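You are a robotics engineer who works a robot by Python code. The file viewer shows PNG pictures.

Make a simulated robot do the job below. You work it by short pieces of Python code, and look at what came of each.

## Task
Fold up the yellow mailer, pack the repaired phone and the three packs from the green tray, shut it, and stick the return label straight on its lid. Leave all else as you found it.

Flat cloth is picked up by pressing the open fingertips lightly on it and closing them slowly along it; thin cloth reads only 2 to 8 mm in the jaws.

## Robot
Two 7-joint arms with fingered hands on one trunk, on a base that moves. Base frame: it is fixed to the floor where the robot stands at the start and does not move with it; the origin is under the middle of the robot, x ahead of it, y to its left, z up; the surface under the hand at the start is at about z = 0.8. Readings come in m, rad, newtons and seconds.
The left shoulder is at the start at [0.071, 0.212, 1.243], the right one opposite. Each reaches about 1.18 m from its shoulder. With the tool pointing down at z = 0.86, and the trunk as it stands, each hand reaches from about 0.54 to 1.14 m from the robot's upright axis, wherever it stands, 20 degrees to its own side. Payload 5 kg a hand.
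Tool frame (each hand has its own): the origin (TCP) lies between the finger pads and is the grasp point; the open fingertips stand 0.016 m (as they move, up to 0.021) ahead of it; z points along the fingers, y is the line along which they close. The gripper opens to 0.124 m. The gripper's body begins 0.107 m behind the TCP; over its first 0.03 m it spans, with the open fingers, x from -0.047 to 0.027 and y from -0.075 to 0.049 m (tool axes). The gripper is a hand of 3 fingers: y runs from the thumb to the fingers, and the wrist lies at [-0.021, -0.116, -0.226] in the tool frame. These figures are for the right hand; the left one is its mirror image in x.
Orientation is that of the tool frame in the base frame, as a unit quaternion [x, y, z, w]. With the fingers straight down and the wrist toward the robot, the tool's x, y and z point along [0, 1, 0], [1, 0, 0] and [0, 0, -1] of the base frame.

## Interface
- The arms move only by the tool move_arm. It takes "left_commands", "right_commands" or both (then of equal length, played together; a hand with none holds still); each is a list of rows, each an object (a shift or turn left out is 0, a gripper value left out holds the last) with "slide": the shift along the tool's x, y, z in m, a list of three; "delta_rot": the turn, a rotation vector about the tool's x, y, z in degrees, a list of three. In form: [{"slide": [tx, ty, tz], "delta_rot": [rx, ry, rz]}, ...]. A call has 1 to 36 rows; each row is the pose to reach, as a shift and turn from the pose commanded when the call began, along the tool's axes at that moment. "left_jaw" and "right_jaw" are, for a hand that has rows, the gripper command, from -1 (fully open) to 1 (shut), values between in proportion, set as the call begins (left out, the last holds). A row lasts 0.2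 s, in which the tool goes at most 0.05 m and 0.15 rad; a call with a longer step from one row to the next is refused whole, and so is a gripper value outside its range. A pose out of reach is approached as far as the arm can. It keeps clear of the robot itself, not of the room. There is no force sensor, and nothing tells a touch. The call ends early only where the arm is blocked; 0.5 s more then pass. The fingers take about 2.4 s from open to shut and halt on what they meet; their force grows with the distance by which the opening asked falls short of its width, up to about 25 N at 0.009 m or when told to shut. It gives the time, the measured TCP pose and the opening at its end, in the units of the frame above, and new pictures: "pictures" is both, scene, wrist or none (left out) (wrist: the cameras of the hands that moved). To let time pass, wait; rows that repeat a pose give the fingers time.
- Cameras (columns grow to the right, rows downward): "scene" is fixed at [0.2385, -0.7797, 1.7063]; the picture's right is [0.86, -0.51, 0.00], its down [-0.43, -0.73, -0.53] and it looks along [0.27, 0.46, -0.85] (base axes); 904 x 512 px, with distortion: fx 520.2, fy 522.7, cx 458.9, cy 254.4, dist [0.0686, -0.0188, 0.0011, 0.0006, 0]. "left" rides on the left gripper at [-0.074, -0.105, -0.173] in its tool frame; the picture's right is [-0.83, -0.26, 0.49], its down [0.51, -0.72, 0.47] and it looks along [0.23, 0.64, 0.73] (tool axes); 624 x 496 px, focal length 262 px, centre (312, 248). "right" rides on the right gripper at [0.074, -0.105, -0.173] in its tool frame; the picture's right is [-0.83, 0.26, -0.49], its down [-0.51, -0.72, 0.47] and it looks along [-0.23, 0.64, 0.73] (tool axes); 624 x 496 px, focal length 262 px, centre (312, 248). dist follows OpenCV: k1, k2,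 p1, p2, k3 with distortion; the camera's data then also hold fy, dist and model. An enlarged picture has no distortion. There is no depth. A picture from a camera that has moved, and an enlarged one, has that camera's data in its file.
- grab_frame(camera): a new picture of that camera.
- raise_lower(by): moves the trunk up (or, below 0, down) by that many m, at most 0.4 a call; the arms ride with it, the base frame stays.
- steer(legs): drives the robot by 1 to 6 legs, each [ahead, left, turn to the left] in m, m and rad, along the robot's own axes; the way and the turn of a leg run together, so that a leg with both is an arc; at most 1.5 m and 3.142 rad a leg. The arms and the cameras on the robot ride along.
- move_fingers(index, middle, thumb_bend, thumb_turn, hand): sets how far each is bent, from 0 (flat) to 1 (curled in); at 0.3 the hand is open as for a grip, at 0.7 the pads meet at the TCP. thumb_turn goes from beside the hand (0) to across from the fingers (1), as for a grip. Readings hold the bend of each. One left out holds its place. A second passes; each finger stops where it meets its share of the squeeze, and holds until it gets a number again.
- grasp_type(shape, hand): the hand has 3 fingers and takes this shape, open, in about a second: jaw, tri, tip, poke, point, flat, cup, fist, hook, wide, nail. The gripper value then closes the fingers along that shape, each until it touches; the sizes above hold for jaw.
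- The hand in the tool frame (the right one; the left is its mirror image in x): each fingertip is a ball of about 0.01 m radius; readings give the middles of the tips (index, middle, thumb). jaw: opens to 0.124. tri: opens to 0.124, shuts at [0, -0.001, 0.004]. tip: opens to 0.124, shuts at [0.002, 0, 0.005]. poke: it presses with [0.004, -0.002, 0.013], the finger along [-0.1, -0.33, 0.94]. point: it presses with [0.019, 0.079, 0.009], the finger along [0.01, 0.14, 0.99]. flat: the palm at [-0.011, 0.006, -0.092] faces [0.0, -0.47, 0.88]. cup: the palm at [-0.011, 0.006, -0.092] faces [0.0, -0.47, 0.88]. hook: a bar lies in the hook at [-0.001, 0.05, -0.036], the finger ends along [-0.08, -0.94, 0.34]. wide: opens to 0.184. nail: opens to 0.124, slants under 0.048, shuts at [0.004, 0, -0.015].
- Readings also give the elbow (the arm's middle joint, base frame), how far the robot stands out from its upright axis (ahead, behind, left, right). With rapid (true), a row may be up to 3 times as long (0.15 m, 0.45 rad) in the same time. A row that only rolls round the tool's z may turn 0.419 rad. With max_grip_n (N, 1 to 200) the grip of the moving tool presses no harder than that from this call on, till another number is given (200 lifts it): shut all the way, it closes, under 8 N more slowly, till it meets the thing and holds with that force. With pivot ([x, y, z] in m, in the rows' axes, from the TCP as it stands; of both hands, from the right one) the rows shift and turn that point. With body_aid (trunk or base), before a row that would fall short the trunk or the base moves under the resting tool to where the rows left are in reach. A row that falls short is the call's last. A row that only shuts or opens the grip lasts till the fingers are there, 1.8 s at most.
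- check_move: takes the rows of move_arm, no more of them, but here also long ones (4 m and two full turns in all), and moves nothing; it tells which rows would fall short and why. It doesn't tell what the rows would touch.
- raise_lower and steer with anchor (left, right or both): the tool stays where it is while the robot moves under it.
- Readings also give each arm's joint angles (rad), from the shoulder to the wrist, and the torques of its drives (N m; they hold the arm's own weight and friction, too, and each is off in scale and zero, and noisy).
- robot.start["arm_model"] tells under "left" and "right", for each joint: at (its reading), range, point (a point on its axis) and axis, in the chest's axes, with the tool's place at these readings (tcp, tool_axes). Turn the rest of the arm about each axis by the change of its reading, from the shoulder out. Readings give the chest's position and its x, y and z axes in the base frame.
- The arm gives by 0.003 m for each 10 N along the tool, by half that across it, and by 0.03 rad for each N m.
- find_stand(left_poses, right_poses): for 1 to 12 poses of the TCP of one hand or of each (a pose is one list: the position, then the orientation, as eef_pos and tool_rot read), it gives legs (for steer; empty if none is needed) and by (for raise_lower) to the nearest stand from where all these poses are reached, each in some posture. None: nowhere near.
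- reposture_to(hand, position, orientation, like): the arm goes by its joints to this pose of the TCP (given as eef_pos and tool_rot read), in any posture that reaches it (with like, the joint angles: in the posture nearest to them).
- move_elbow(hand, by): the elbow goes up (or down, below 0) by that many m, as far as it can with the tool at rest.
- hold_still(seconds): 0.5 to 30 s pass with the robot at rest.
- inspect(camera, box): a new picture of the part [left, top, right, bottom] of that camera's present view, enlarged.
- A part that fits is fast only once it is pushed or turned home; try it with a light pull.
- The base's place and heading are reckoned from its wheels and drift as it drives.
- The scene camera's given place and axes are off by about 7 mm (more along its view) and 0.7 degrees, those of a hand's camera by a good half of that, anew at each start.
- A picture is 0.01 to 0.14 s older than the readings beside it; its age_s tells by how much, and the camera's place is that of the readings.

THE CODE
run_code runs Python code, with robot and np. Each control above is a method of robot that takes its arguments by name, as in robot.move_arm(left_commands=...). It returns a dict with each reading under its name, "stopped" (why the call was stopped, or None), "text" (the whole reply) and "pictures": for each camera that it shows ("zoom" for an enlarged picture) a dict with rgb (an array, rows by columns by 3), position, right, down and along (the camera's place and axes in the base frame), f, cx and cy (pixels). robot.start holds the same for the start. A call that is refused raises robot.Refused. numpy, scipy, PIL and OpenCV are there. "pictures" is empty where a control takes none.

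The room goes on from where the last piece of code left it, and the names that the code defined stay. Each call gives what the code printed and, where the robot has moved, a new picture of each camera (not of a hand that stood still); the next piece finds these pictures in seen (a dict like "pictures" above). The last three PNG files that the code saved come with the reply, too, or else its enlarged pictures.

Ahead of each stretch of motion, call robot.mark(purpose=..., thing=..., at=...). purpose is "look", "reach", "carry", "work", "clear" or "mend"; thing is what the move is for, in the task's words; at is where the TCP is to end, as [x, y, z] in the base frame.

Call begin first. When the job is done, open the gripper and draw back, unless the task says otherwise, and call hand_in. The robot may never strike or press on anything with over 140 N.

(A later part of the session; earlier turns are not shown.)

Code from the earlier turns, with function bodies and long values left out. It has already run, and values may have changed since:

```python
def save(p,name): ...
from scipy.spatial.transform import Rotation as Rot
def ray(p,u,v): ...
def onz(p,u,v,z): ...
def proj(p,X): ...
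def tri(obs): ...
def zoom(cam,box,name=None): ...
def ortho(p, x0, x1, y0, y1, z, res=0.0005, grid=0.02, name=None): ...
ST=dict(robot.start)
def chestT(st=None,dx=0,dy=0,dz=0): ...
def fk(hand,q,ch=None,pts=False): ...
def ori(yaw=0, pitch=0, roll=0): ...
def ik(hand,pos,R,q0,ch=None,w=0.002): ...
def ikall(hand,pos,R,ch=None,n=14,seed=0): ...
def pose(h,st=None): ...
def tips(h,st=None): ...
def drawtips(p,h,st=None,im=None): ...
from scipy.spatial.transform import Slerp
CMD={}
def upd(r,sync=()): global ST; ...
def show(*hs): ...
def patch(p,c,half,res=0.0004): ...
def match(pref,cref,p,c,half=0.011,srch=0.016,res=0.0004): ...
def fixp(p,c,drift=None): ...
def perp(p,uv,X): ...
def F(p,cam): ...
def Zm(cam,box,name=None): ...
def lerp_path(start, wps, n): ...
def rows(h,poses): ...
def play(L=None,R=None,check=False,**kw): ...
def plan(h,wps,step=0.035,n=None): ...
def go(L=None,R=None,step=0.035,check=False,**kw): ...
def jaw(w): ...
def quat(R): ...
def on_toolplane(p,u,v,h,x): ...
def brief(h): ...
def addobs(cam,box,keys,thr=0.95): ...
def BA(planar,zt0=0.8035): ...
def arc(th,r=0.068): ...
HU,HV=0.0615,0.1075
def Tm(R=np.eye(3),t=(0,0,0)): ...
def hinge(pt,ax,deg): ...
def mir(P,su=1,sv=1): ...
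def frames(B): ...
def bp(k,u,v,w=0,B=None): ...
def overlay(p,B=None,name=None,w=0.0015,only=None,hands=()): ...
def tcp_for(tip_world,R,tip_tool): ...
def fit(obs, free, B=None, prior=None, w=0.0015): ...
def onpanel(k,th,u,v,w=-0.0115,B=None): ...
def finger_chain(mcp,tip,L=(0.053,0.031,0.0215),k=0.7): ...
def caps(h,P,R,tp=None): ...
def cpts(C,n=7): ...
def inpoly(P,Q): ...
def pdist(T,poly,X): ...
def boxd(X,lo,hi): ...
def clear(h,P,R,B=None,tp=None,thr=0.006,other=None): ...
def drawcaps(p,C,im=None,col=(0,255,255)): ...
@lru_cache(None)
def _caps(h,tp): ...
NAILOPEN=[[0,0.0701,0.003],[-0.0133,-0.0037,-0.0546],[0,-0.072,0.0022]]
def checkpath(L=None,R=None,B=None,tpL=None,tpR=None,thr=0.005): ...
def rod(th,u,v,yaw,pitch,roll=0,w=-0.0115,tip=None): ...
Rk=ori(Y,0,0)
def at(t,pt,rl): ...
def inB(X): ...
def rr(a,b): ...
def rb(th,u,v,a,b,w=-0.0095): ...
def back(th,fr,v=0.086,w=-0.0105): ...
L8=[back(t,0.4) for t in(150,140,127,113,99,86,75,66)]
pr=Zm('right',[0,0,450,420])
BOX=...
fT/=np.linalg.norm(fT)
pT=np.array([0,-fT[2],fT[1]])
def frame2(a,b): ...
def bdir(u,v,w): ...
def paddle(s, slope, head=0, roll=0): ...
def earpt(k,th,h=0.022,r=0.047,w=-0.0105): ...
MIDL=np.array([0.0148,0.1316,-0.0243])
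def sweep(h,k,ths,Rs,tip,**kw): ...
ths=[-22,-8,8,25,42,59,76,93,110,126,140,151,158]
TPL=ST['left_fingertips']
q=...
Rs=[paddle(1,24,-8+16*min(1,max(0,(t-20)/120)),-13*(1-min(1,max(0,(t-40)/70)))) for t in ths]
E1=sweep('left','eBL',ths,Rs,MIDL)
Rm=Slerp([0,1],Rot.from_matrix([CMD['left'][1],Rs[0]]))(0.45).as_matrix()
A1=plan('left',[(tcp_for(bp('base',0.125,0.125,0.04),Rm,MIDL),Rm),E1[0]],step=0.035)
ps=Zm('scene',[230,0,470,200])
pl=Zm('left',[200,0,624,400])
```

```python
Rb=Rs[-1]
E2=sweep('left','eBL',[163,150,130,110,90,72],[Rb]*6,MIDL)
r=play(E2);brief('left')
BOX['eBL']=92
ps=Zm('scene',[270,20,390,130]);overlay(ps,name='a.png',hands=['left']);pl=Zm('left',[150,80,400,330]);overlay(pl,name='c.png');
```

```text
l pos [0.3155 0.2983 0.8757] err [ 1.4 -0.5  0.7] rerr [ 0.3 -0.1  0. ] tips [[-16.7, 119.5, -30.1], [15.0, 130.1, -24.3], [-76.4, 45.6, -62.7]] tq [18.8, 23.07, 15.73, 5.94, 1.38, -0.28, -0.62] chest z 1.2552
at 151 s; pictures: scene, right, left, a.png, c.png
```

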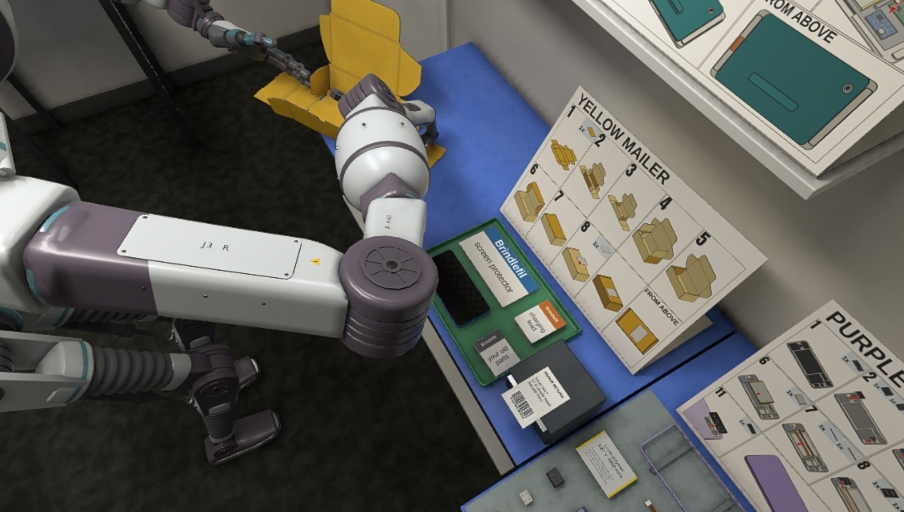

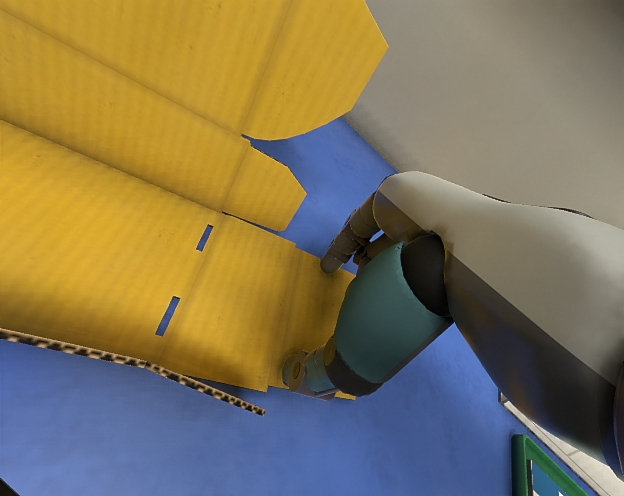

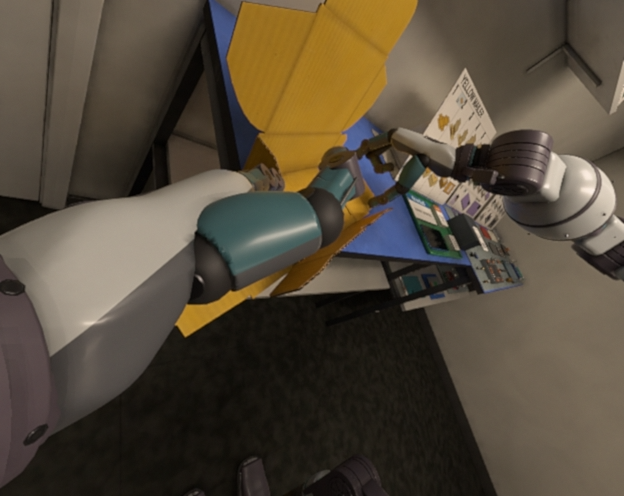

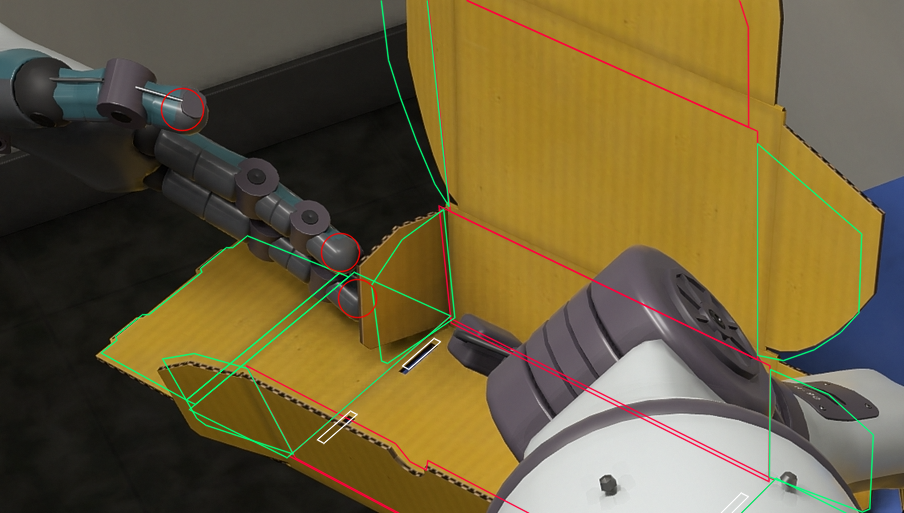

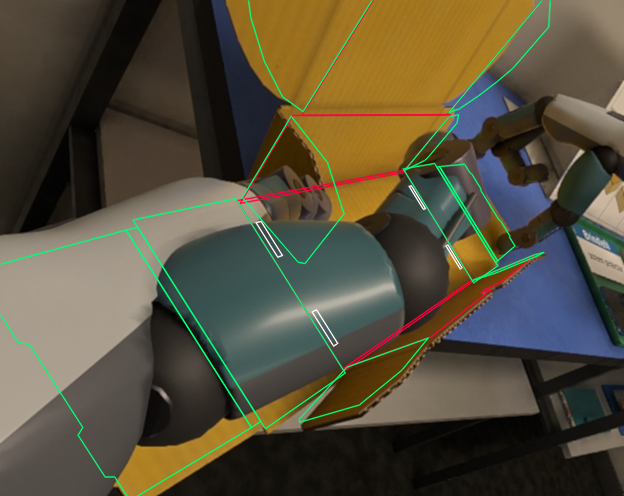

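```python
BOX=fit([(ps,'iL',-0.0555,0.2485,97,355),(ps,'base',0.0325,0.1012,420,361),(pr,'base',-0.0325,-0.1012,195,372),(ps,'lid',0.2485,-0.0975,784,108,0),(ps,'eBL',0.112,0.162,360,264,0),(ps,'eBL',0.066,0.160,366,348,0),(ps,'eBL',0.1275,0.105,445,209,0),(pl,'eBL',0.1275,0.105,281,107,0),(ps,'eFL',-0.112,0.162,160,368,0),(ps,'F',-0.1295,-0.01,426,467,0),(ps,'dR',0.2215,-0.156,884,212,0)],['x','y','yaw','B','eBL','F','eFL'])
overlay(ps,name='a.png',hands=['left'])
T=frames(BOX)['eBL'];print([(np.linalg.inv(T)@np.r_[t,1])[:3] for t in tips('left')])
```

```text
{'x': 0.4766, 'y': 0.1684, 'yaw': 27.1899, 'B': 74.1703, 'eBL': 83.2194, 'F': 80.8941, 'eFL': -8.8596} res mm [1.7 3.  1.3 1.9 0.1 0.9 2.3 1.8 1.4 0.6 1.5]
[array([ 0.1119,  0.1614, -0.0155]), array([ 0.0807,  0.1489, -0.0196]), array([ 0.1851,  0.2197, -0.0522])]
at 151 s; pictures: a.png
```

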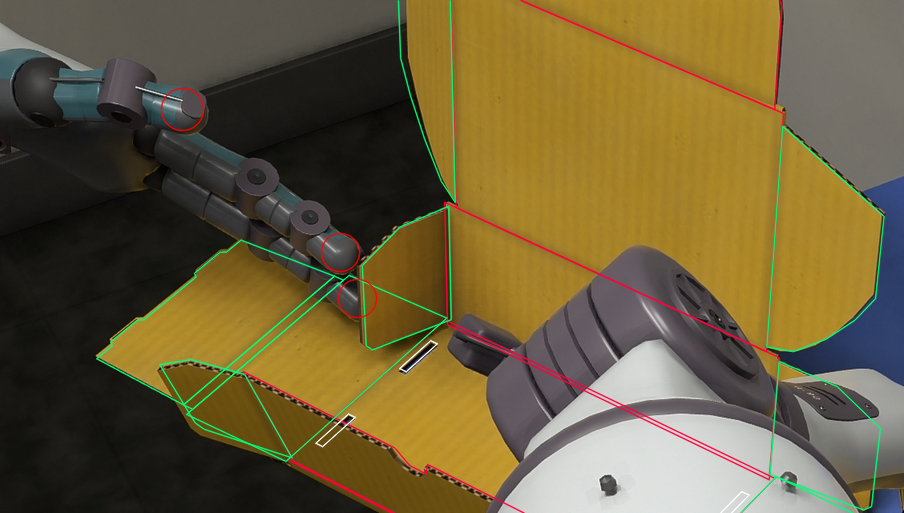

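```python
ths=[-24,-8,8,25,42,59,76,93,110,126,140,151,159,165]
RsF=[paddle(1,24,8-16*min(1,max(0,(t-20)/120)),-13*min(1,max(0,(t-60)/70))) for t in ths]
E1=sweep('left','eFL',ths,RsF,MIDL,h=0.02)
Rm=RsF[0]
A1=plan('left',[(tcp_for(bp('base',-0.01,0.175,0.03),Rm,MIDL),Rm),(tcp_for(bp('base',-0.06,0.19,0.03),Rm,MIDL),Rm),(tcp_for(bp('base',-0.098,0.178,0.026),Rm,MIDL),Rm),E1[0]],step=0.024)
checkpath(A1,tpL=TPL,thr=0.006)
q=ST['left_joint angles']
for t,(p,R) in zip(ths,E1):
    q,e=ik('left',p,R,q);print(t,round(e,4),q.round(2),clear('left',p,R,{**BOX,'eFL':max(t,-8)},TPL))
play(A1+E1[1:],check=True);
```

```text
Traceback (most recent call last):
  File "code83", line 4, in <module>
    E1=sweep('left','eFL',ths,RsF,MIDL,h=0.02)
TypeError: sweep() got multiple values for argument 'h'
at 151 s; pictures: none, as the robot has not moved
```

```python
def sweep(k,ths,Rs,tip,**kw): return [(tcp_for(earpt(k,t,**kw),R,tip),R) for t,R in zip(ths,Rs)]
E1=sweep('eFL',ths,RsF,MIDL,h=0.02)
Rm=RsF[0]
A1=plan('left',[(tcp_for(bp('base',-0.01,0.175,0.03),Rm,MIDL),Rm),(tcp_for(bp('base',-0.06,0.19,0.03),Rm,MIDL),Rm),(tcp_for(bp('base',-0.098,0.178,0.026),Rm,MIDL),Rm),E1[0]],step=0.024)
checkpath(A1,tpL=TPL,thr=0.006)
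q=ST['left_joint angles']
for t,(p,R) in zip(ths,E1):
    q,e=ik('left',p,R,q);print(t,round(e,4),q.round(2),clear('left',p,R,{**BOX,'eFL':max(t,-8)},TPL))
play(A1+E1[1:],check=True);
```

```text
7 {'L': {'idx2~eFL': 5.7}}
-24 0.0 [-0.68  1.25  0.43  2.22  2.46 -0.58 -0.16] {}
-8 0.0 [-0.67  1.25  0.45  2.2   2.47 -0.61 -0.16] {'idx2~eFL': 0.6, 'idx3~eFL': -3.3, 'mid3~eFL': -1.6}
8 0.0 [-0.66  1.26  0.45  2.18  2.49 -0.63 -0.16] {'idx2~eFL': 3.4, 'idx3~eFL': -2.2, 'mid3~eFL': -1.3}
25 0.0 [-0.62  1.29  0.44  2.15  2.51 -0.65 -0.16] {'idx3~eFL': -2.5, 'mid3~eFL': -1.3}
42 0.0 [-0.57  1.34  0.39  2.1   2.57 -0.69 -0.18] {'idx3~eFL': -3.0, 'mid3~eFL': -1.3}
59 0.0 [-0.5   1.41  0.32  2.07  2.64 -0.71 -0.22] {'idx3~eFL': -3.0, 'mid3~eFL': -1.3}
76 0.0 [-0.47  1.53  0.25  2.03  2.82 -0.71 -0.3 ] {'idx3~eFL': -3.1, 'mid3~eFL': -1.3}
93 0.0001 [-0.01  1.41 -0.11  2.01  2.62 -0.79 -0.05] {'idx3~eFL': -2.0, 'mid3~eFL': -1.3}
110 0.0 [ 0.15  1.36 -0.21  1.99  2.55 -0.85  0.08] {'idx3~eFL': 0.3, 'mid3~eFL': -1.3}
126 0.0 [ 0.25  1.33 -0.28  1.98  2.5  -0.89  0.18] {'idx3~eFL': 3.3, 'mid3~eFL': -1.3}
140 0.0 [ 0.31  1.3  -0.32  1.97  2.47 -0.92  0.24] {'idx3~eFL': 5.5, 'mid3~eFL': -1.3}
151 0.0 [ 0.32  1.29 -0.33  1.99  2.45 -0.9   0.25] {'mid3~eFL': -1.3}
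159 0.0 [ 0.32  1.29 -0.33  2.    2.44 -0.89  0.25] {'mid3~eFL': -1.3}
165 0.0 [ 0.31  1.29 -0.34  2.01  2.44 -0.88  0.26] {'mid3~eFL': -1.3}
every row is in reach
left fingertips at the last pose, as now bent (base frame): [[0.415, 0.204, 0.86], [0.41, 0.203, 0.826], [0.396, 0.244, 0.95]]
at 151 s; pictures: scene
```

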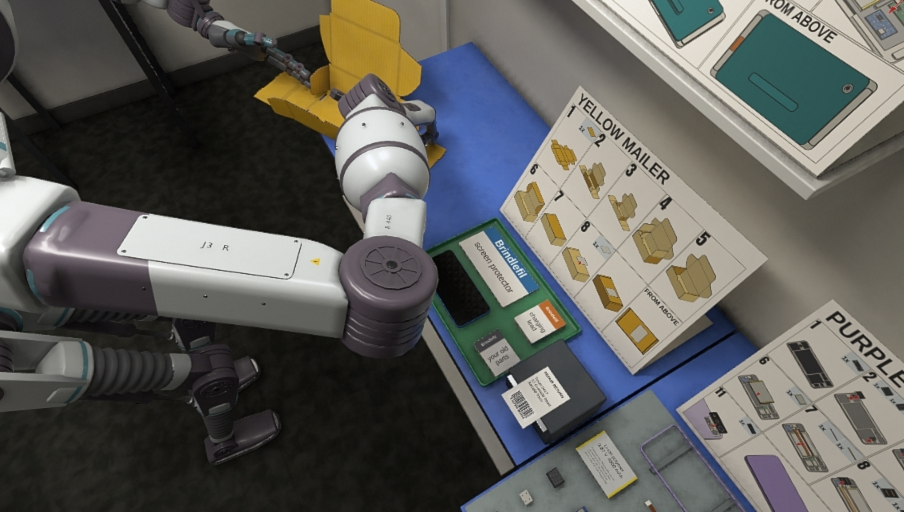

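```python
robot.mark(purpose='work',thing='yellow mailer front left ear',at=E1[-1][0].tolist())
r=play(A1+E1[1:]);brief('left');brief('right')
BOX['eFL']=160
ps=Zm('scene',[240,40,380,160]);overlay(ps,name='b.png',hands=['left'])
E2=sweep('eFL',[152,132,110,90,70],[RsF[-1]]*5,MIDL,h=0.02)
r=play(E2);brief('left')
BOX['eFL']=85
ps=Zm('scene',[240,40,380,160]);overlay(ps,name='a.png',hands=['left']);pl=Zm('left',[100,0,500,400]);overlay(pl,name='c.png');
```

```text
l pos [0.3014 0.2294 0.8988] err [ 1.2 -1.1  0.1] rerr [ 0.3 -0.   0.5] tips [[-16.3, 118.5, -30.4], [14.9, 131.7, -24.5], [-76.4, 46.6, -63.1]] tq [18.97, 23.68, 13.35, 8.41, 1.99, 0.18, -0.64] chest z 1.252
r pos [ 0.5689 -0.0116  0.8182] err [ 1.6 -0.2  9.2] rerr [ 0.3 -0.2  0.2] tips [[0.3, 46.8, 4.6], [-13.6, -4.0, -56.2], [1.4, -47.2, 4.0]] tq [28.6, 0.51, 9.01, 2.93, 0.6, -0.27, 0.14] chest z 1.252
l pos [0.287  0.2973 0.9033] err [ 2.1 -2.5  1.2] rerr [0.2 0.1 0.3] tips [[-16.3, 118.5, -30.4], [14.6, 131.0, -24.2], [-77.6, 45.7, -63.5]] tq [16.41, 22.03, 16.1, 7.97, 1.86, 0.29, -0.62] chest z 1.2494
at 158 s; pictures: scene, left, b.png, a.png, c.png
```

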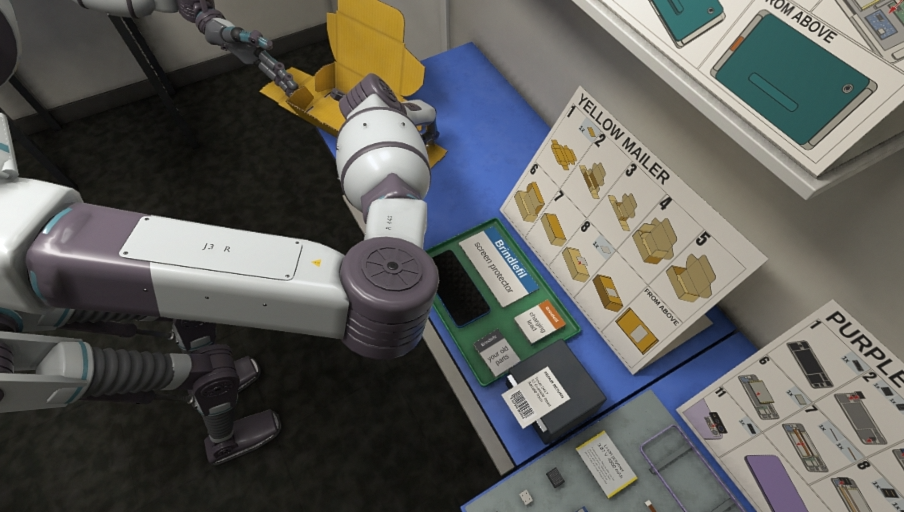

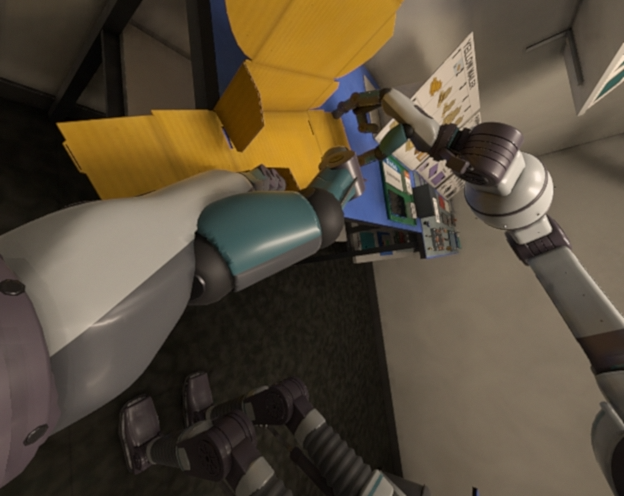

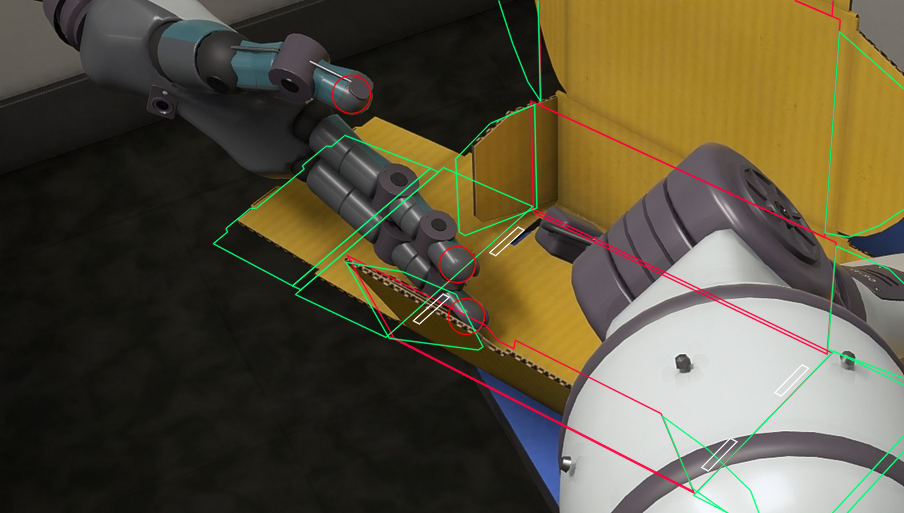

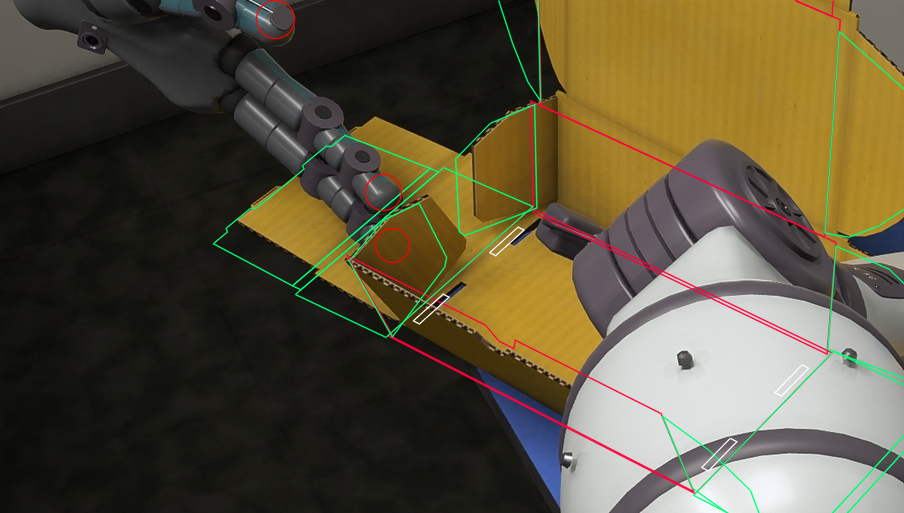

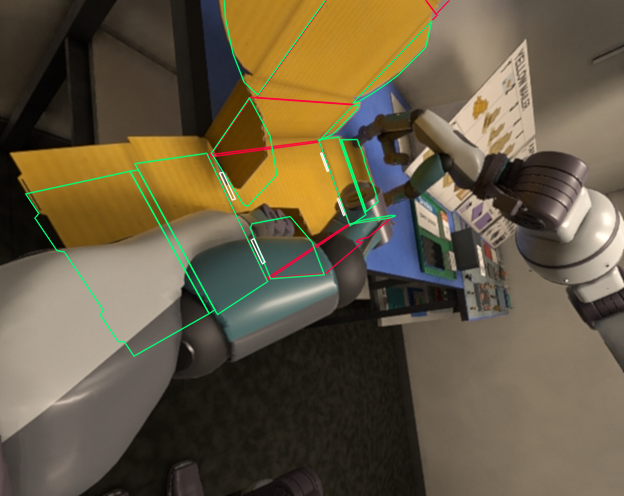

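```python
pr=Zm('right',[0,0,450,420],'b.png');save(ps,'a.png')
BOX=fit([(ps,'iL',-0.0555,0.2485,237,219),(ps,'iL',0.0555,0.2485,375,118),(ps,'base',0.0325,0.1012,527,233),(pl,'iL',0.0555,0.2485,10,153),(pl,'oL',0.063,0.1765,129,137),(ps,'oL',-0.063,0.1765,316,273),(ps,'lid',0.2485,-0.0975,857,12,0),(ps,'eBL',0.112,0.162,473,149,0),(ps,'eBL',0.066,0.160,480,222,0),(ps,'eBL',0.1275,0.105,556,95,0),(ps,'eFL',-0.112,0.162,430,196,0),(ps,'eFL',-0.068,0.162,465,243,0),(ps,'F',-0.1295,0.105,351,263,0),(ps,'F',-0.1295,-0.01,512,353,0)],['x','y','yaw','B','eBL','F','eFL','oL'])
overlay(ps,name='c.png',hands=['left']);overlay(pr,name='b.png');
```

```text
{'x': 0.4874, 'y': 0.1704, 'yaw': 25.0206, 'B': 75.4088, 'eBL': 82.2087, 'F': 68.9514, 'eFL': 94.2637, 'oL': -1.8115} res mm [0.9 1.8 2.4 2.7 0.4 1.1 3.3 1.4 0.7 0.9 0.1 2.9 1.8 1.4]
at 158 s; pictures: a.png, c.png, b.png
```

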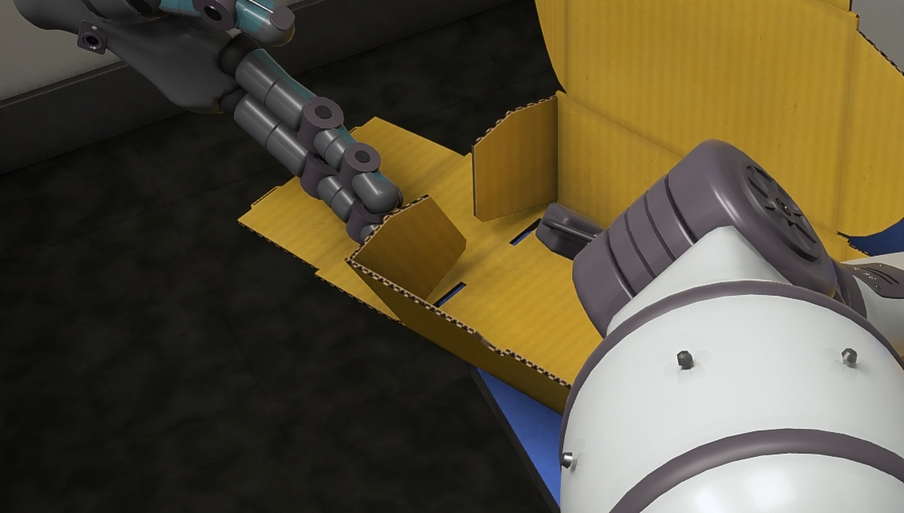

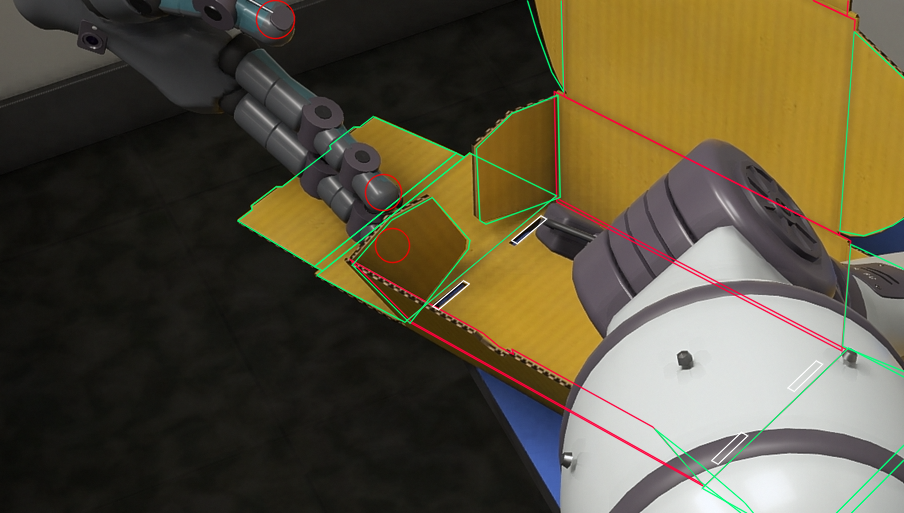

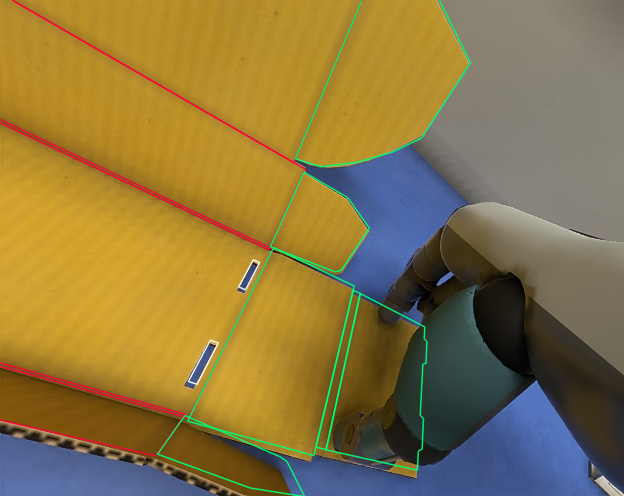

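```python
Rp_=paddle(1,22,16,8)
def wallpt(k,th,r=0.05,v=0.08,w=-0.0112): return onpanel(k,th,(1 if k=='B' else -1)*(HU+r),v,w)
A1=plan('left',[(tcp_for(bp('base',-0.07,0.138,0.036),RsF[4],MIDL),RsF[4]),(tcp_for(bp('base',-0.105,0.125,0.04),Rp_,MIDL),Rp_),(tcp_for(wallpt('F',62),Rp_,MIDL),Rp_)],step=0.022)
checkpath(A1,tpL=TPL,thr=0.004)
E1=[(tcp_for(wallpt('F',t),Rp_,MIDL),Rp_) for t in(70,79,87,93)]
for t,(p,R) in zip((70,79,87,93),E1): print(clear('left',p,R,{**BOX,'F':t},TPL))
robot.mark(purpose='work',thing='yellow mailer front wall',at=E1[-1][0].tolist())
r=play(A1+E1,[(CMD['right'][0]-[0,0,0.004],Rk)]);brief('left')
BOX['F']=92
ps=Zm('scene',[240,40,380,160]);overlay(ps,name='b.png',hands=['left'])
r=play([(tcp_for(wallpt('F',t),Rp_,MIDL),Rp_) for t in(86,76,66)])
BOX['F']=82
ps=Zm('scene',[240,40,380,160]);overlay(ps,name='a.png',hands=['left']);pr=Zm('right',[0,200,380,496]);overlay(pr,name='c.png');
```

```text
{'mid2~F': 3.7, 'mid3~F': -0.6, 'mid2~eFL': 3.7, 'mid3~eFL': 3.5}
{'mid2~F': 5.8, 'mid3~F': -0.6, 'mid2~eFL': 5.8, 'mid3~eFL': 5.0}
{'mid3~F': -0.6}
{'mid3~F': -0.6}
l pos [0.2587 0.2068 0.8757] err [ 1.  -0.8 -0.7] rerr [-0.2  0.  -0.1] tips [[-16.3, 118.5, -30.4], [15.5, 129.4, -22.3], [-77.6, 45.7, -63.5]] tq [11.96, 13.69, 13.06, 7.71, 1.25, 1.03, -0.67] chest z 1.2532
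at 163 s; pictures: scene, right, left, b.png, a.png, c.png
```

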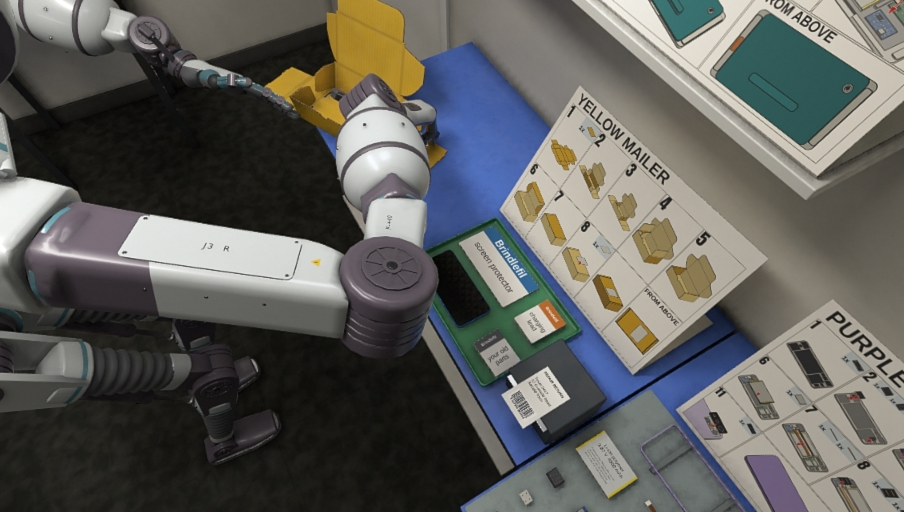

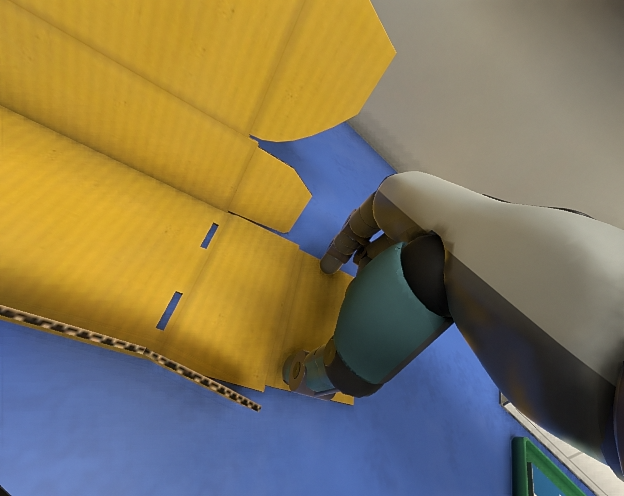

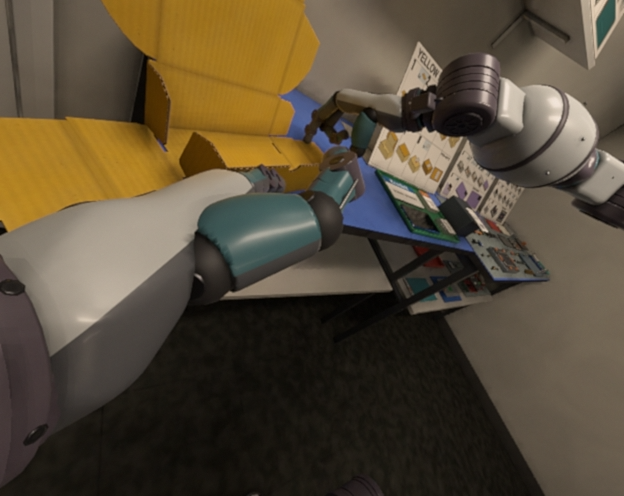

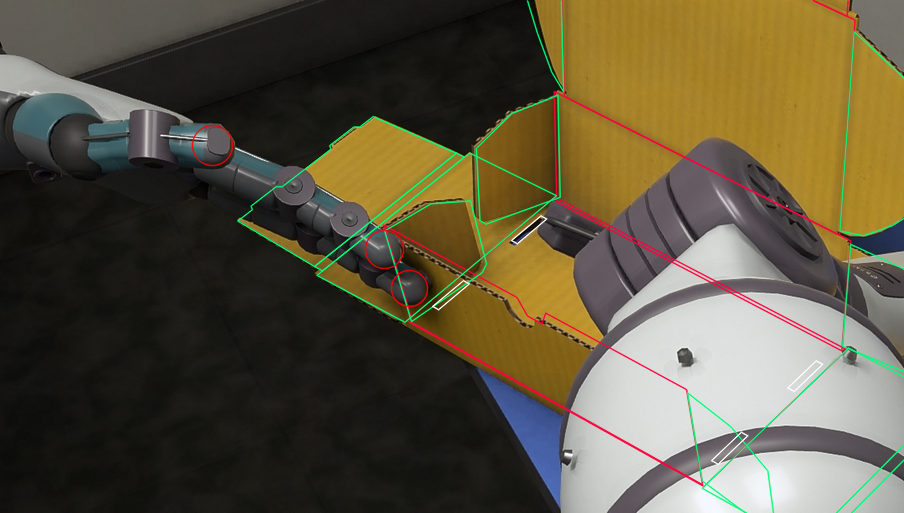

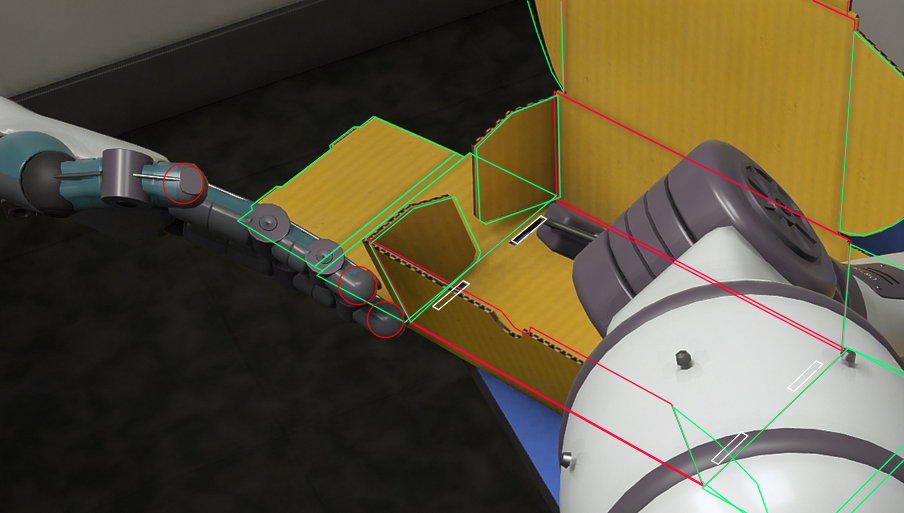

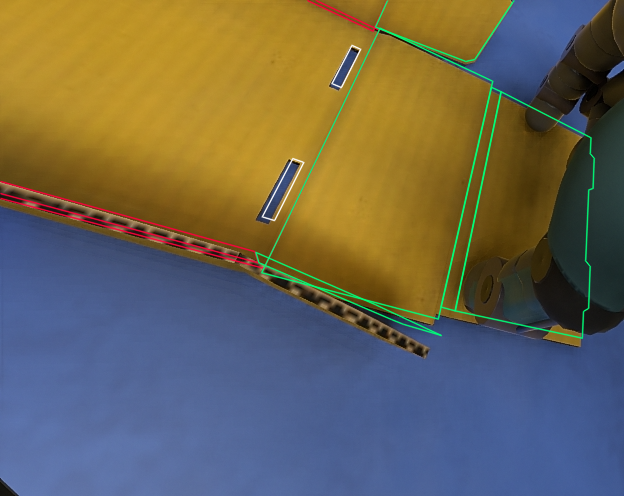

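```python
BOX['F']=81
Rq=paddle(1,12,-14,-10)
TPL=ST['left_fingertips']
A1=plan('left',[(tcp_for(bp('base',-0.098,0.135,0.045),Rp_,MIDL),Rp_),(tcp_for(bp('base',-0.02,0.16,0.045),paddle(1,18,4),MIDL),paddle(1,18,4)),(tcp_for(bp('base',0.10,0.16,0.045),Rq,MIDL),Rq),(tcp_for(bp('base',0.112,0.115,0.046),Rq,MIDL),Rq),(tcp_for(wallpt('B',64,0.053,0.083),Rq,MIDL),Rq)],step=0.03)
checkpath(A1,tpL=TPL,thr=0.005)
E1=[(tcp_for(wallpt('B',t,0.053,0.083),Rq,MIDL),Rq) for t in(74,83,90,94)]
for t,(p,R) in zip((74,83,90,94),E1): print(clear('left',p,R,{**BOX,'B':t},TPL))
play(A1+E1,check=True);
```

```text
13 {'L': {'th3~dL': 2.2}}
{'mid2~B': 5.2, 'mid3~B': -1.1, 'idx3~lid': -4.9, 'mid3~lid': 5.2, 'mid2~eBL': 5.2, 'mid3~eBL': 2.0, 'idx1~dL': -3.8, 'idx2~dL': -3.4, 'idx3~dL': -1.6, 'mid2~dL': 3.4, 'mid3~dL': 4.6}
{'mid3~B': -1.1, 'idx3~lid': 0.4, 'mid3~lid': 5.9, 'mid3~eBL': 2.9, 'idx1~dL': 3.4, 'idx2~dL': 3.0, 'idx3~dL': 3.0, 'mid2~dL': 4.7, 'mid3~dL': 5.9, 'th3~dL': -1.3}
{'mid3~B': -1.0, 'idx3~lid': 4.5, 'mid3~eBL': 3.5, 'mid2~dL': 5.8, 'th3~dL': -6.5}
{'mid3~B': -1.0, 'mid3~eBL': 3.8, 'th3~dL': -1.1}
every row is in reach
left fingertips at the last pose, as now bent (base frame): [[0.516, 0.281, 0.89], [0.514, 0.274, 0.857], [0.499, 0.339, 0.969]]
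at 163 s; pictures: scene
```

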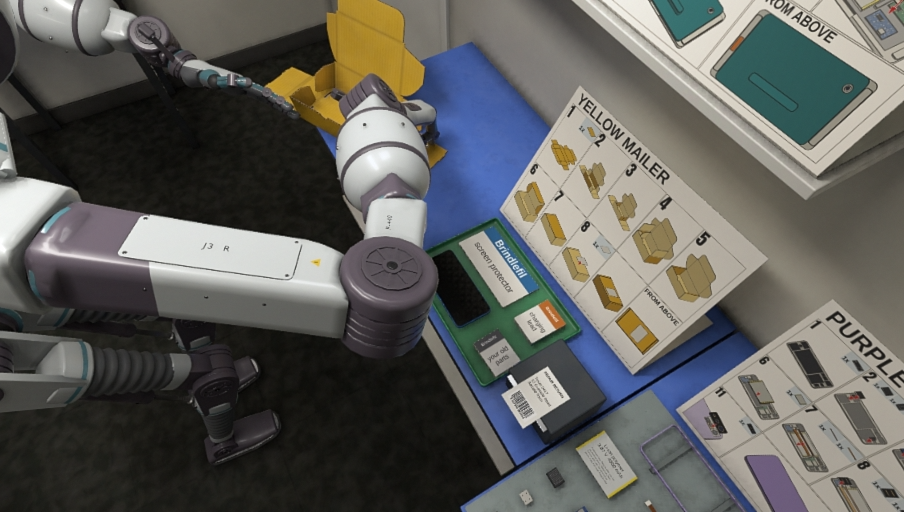

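```python
Rq=paddle(1,8,-14,-27)
A1=plan('left',[(tcp_for(bp('base',-0.098,0.135,0.045),Rp_,MIDL),Rp_),(tcp_for(bp('base',-0.02,0.165,0.045),paddle(1,16,4,-8),MIDL),paddle(1,16,4,-8)),(tcp_for(bp('base',0.10,0.165,0.045),Rq,MIDL),Rq),(tcp_for(bp('base',0.112,0.118,0.046),Rq,MIDL),Rq),(tcp_for(wallpt('B',64,0.053,0.088),Rq,MIDL),Rq)],step=0.03)
checkpath(A1,tpL=TPL,thr=0.005)
E1=[(tcp_for(wallpt('B',t,0.053,0.088),Rq,MIDL),Rq) for t in(74,83,90,94)]
for t,(p,R) in zip((74,83,90,94),E1): print(clear('left',p,R,{**BOX,'B':t},TPL,thr=0.003))
robot.mark(purpose='work',thing='yellow mailer back wall',at=E1[-1][0].tolist())
r=play(A1+E1);brief('left')
BOX['B']=92
ps=Zm('scene',[240,0,440,160]);overlay(ps,name='b.png',hands=['left'])
Rq2=paddle(1,8,-8,-20)
E2=[(tcp_for(wallpt('B',t,0.053,0.088),Rq,MIDL),Rq) for t in(86,76)]+[(tcp_for(bp('base',u,v,h),Rq,MIDL),Rq) for u,v,h in((0.095,0.10,0.048),(0.105,0.125,0.046),(0.11,0.16,0.044),(0.105,0.19,0.04))]
robot.mark(purpose='clear',thing='yellow mailer back wall',at=E2[-1][0].tolist())
r=play(E2)
BOX['B']=81
ps=Zm('scene',[240,0,440,160]);overlay(ps,name='a.png',hands=['left']);pr=Zm('right',[0,0,450,420]);overlay(pr,name='c.png');
```

```text
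14 {'L': {'th3~dL': 2.0}}
{'mid3~B': -1.1, 'mid3~eBL': 1.6, 'th3~dL': -4.7}
{'mid3~B': -1.0, 'mid3~eBL': 2.1}
{'mid3~B': -1.0, 'mid3~eBL': 2.5}
{'mid3~B': -1.0, 'mid3~eBL': 2.7}
l pos [0.4175 0.3365 0.9314] err [ 0.2 -0.8  0.3] rerr [ 0.2 -0.4  0.4] tips [[-16.3, 118.5, -30.4], [15.0, 132.2, -25.4], [-78.2, 43.2, -62.0]] tq [26.45, 24.91, 14.5, 10.9, 2.61, 0.15, -0.69] chest z 1.2528
at 169 s; pictures: scene, left, b.png, a.png, c.png
```

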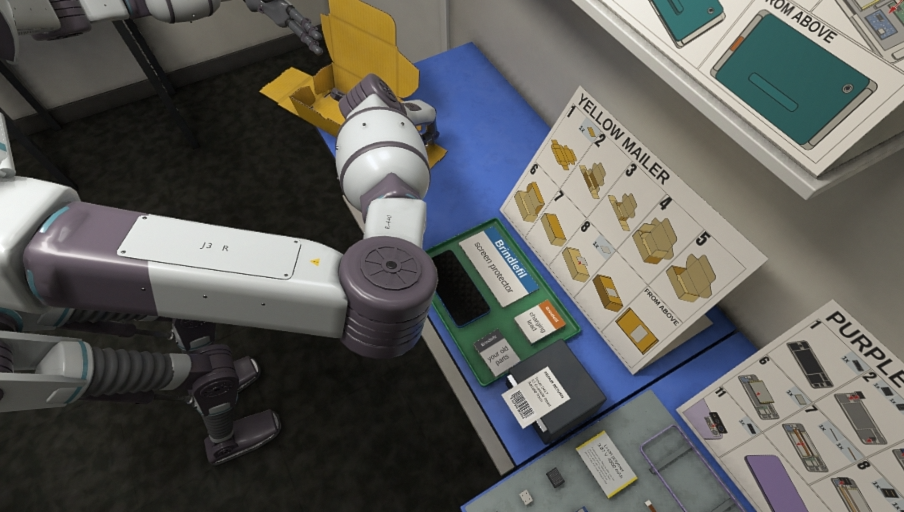

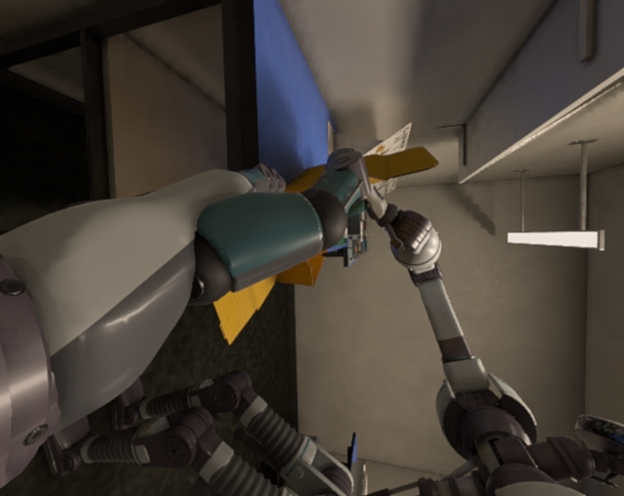

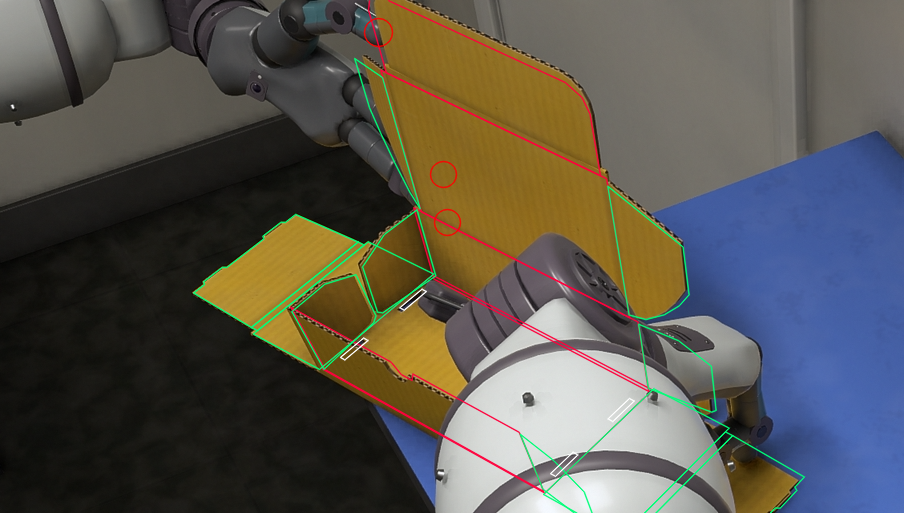

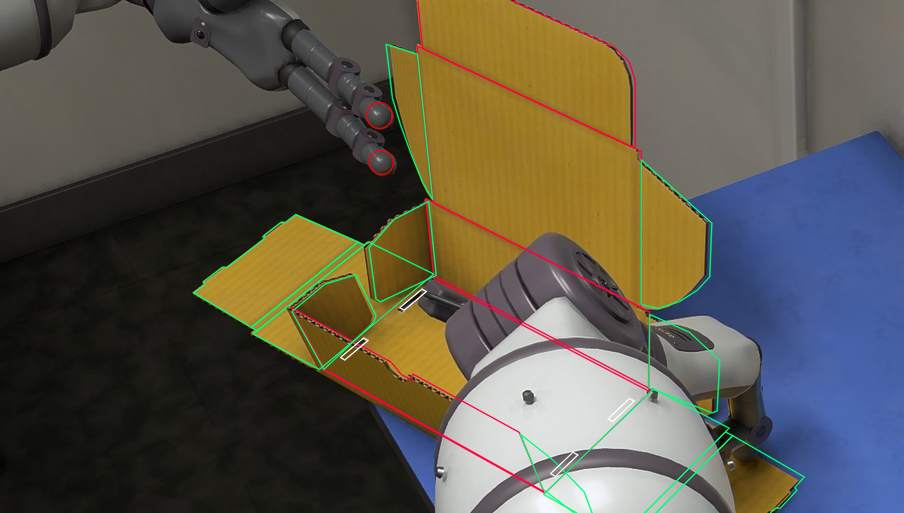

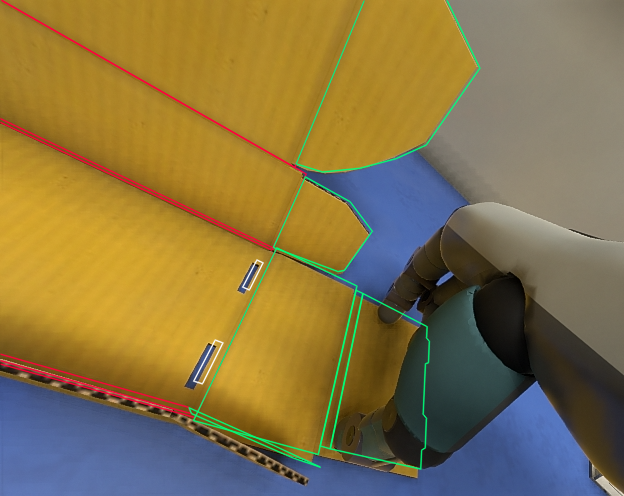

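```python
Y=BOX['yaw']
Rh=ori(Y+76,-3,-8);IDXR=np.array([0,0.0701,0.003])
Ph=tcp_for(bp('base',0.008,-0.038,0.0115),Rh,IDXR)
print(bp('base',0,0),[ (np.linalg.inv(frames(BOX)['base'])@np.r_[Ph+Rh@np.array(t),1])[:3] for t in NAILOPEN])
Rw=[(CMD['right'][0]+[0,0,0.03],Rk),(bp('base',0,-0.205,0.05),ori(Y+20)),(bp('base',0,-0.20,0.055),ori(Y+62,-2,-6)),(Ph+[0,0,0.028],Rh),(Ph+[0,0,0.004],Rh)]
Rp=plan('right',Rw,n=19)
JAWL=[[-0.009,0.071,0.004],[0.016,0.072,0.005],[0,-0.072,0.002]];FL=np.array([0.0035,0.0715,0.0045])
def fing(h,X,pitch,y=0.0715):
    s=1 if h=='left' else -1
    R=ori(BOX['yaw']-s*90,pitch);return (tcp_for(X,R,[s*0.0035,y,0.0045]),R)
Lw=[(tcp_for(bp('base',0.07,0.25,0.05),paddle(1,10,-5,20),MIDL),paddle(1,10,-5,20)),fing('left',bp('base',0,0.335,0.01),50)]
Lp=plan('left',Lw,n=19)
checkpath(Lp,Rp,tpL=TPL,tpR=NAILOPEN,thr=0.006)
play(Lp,Rp,check=True)
q=ST['right_joint angles']
for p,R in Rp[::3]: q,e=ik('right',p,R,q);print(q.round(2),fk('right',q,pts=True)[2][3].round(2))
q=ST['left_joint angles']
for p,R in Lp[::3]+[fing('left',bp('base',0,0.24,-0.03),52),fing('left',bp('base',0,0.12,0.125),30),fing('left',bp('base',0,0.05,0.08),5,0.04),fing('left',bp('base',0,0.09,0.025),0,0.015)]: q,e=ik('left',p,R,q);print(q.round(2),round(e,4))
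```

```text
[0.4874 0.1704 0.802 ] [array([ 0.008 , -0.038 ,  0.0115]), array([-0.0046, -0.1072,  0.0746]), array([-0.0274, -0.1753,  0.0207])]
18 {'R': {'idx3~base': 3.7}}
every row is in reach
left fingertips at the last pose, as now bent (base frame): [[0.33, 0.462, 0.873], [0.363, 0.463, 0.879], [0.241, 0.501, 0.836]]
right fingertips at the last pose, as now bent (base frame): [[0.516, 0.117, 0.816], [0.528, 0.07, 0.881], [0.532, 0.023, 0.823]]
[ 1.77  0.65 -1.66  1.9   0.68 -1.09  1.18] [ 0.31 -0.47  1.13]
[ 1.82  0.68 -1.68  1.89  0.81 -0.95  0.95] [ 0.3  -0.49  1.15]
[ 1.86  0.7  -1.7   1.83  1.06 -0.78  0.53] [ 0.3  -0.49  1.17]
[ 1.87  0.69 -1.7   1.78  1.33 -0.73  0.03] [ 0.31 -0.49  1.17]
[ 1.84  0.67 -1.64  1.71  1.57 -0.8  -0.46] [ 0.31 -0.48  1.16]
[ 1.83  0.6  -1.63  1.71  1.64 -0.85 -0.68] [ 0.33 -0.45  1.16]
[ 1.8   0.53 -1.65  1.7   1.62 -0.84 -0.74] [ 0.34 -0.42  1.14]
[ 0.65  0.98 -0.22  1.25  2.51 -1.71  0.27] 0.0
[ 0.54  1.   -0.12  1.31  2.44 -1.67 -0.  ] 0.0
[ 0.35  1.    0.07  1.41  2.35 -1.61 -0.34] 0.0
[ 0.25  0.92  0.24  1.45  2.27 -1.57 -0.69] 0.0
[ 0.21  0.81  0.37  1.45  2.22 -1.57 -1.04] 0.0
[ 0.21  0.72  0.45  1.43  2.2  -1.6  -1.38] 0.0
[ 0.22  0.65  0.51  1.39  2.19 -1.64 -1.64] 0.0
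[ 0.29  0.54  0.4   1.42  2.12 -1.55 -1.67] 0.0
[ 0.36  0.7   0.32  1.98  1.77 -1.33 -1.  ] 0.0
[ 0.69  0.7  -0.07  2.06  1.3  -1.51 -0.6 ] 0.0
[ 0.65  0.71 -0.12  2.03  1.22 -1.5  -0.63] 0.0
at 169 s; pictures: scene
```

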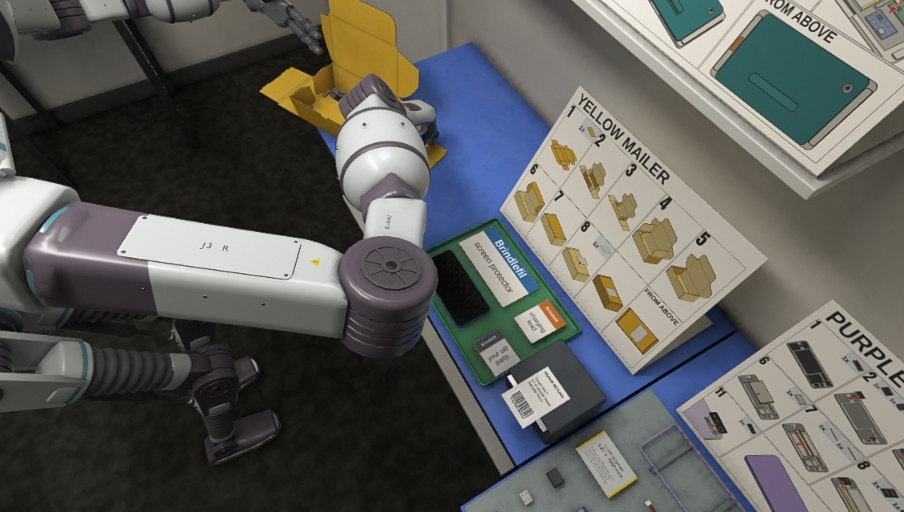

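```python
Rh=ori(Y+78,-0.5,-8);Ph=tcp_for(bp('base',0.010,-0.036,0.0115),Rh,IDXR)
Rw=[(CMD['right'][0]+[0,0,0.03],Rk),(bp('base',0,-0.205,0.05),ori(Y+20)),(bp('base',0,-0.20,0.055),ori(Y+62,-2,-6)),(Ph+[0,0,0.028],Rh),(Ph+[0,0,0.006],Rh)]
Rp=plan('right',Rw,n=19)
Lw=[(tcp_for(bp('base',0.07,0.25,0.05),paddle(1,10,-5,20),MIDL),paddle(1,10,-5,20)),fing('left',bp('base',0,0.30,-0.005),50)]
Lp=plan('left',Lw,n=19);checkpath(Lp,Rp,tpL=TPL,tpR=NAILOPEN,thr=0.006)
robot.mark(purpose='reach',thing='yellow mailer base and left side flap',at=Ph.tolist())
r=play(Lp,Rp,right_jaw=-1)
r=go(R=[(Ph-[0,0,0.009],Rh)],step=0.008);brief('right')
r=upd(robot.grasp_type(shape='jaw',hand='left'));brief('left')
ps=Zm('scene',[220,0,460,190]);overlay(ps,name='a.png',hands=['left']);pr=Zm('right',[130,0,480,350]);overlay(pr,name='c.png');pl=Zm('left',[200,80,560,400]);overlay(pl,name='b.png');
```

```text
18 {'R': {'idx3~base': 5.7}}
r pos [0.5291 0.0745 0.8135] err [2.1 1.  5.7] rerr [ 0.4 -0.1 -0.1] tips [[-0.8, 70.9, 2.5], [-13.6, -4.0, -56.2], [-0.4, -72.9, 2.0]] tq [36.59, 0.54, 12.98, 3.23, -0.08, 0.08, 0.15] chest z 1.2522
l pos [0.336  0.4832 0.7487] err [-0.4 -2.3  1.4] rerr [0.4 0.2 0.1] tips [[-9.0, 71.5, 3.6], [15.3, 73.3, 4.0], [-4.4, -65.9, 3.4]] tq [12.98, 23.33, 11.63, 11.99, 2.6, 0.43, -0.15] chest z 1.252
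at 177 s; pictures: scene, right, left, a.png, c.png, b.png
```

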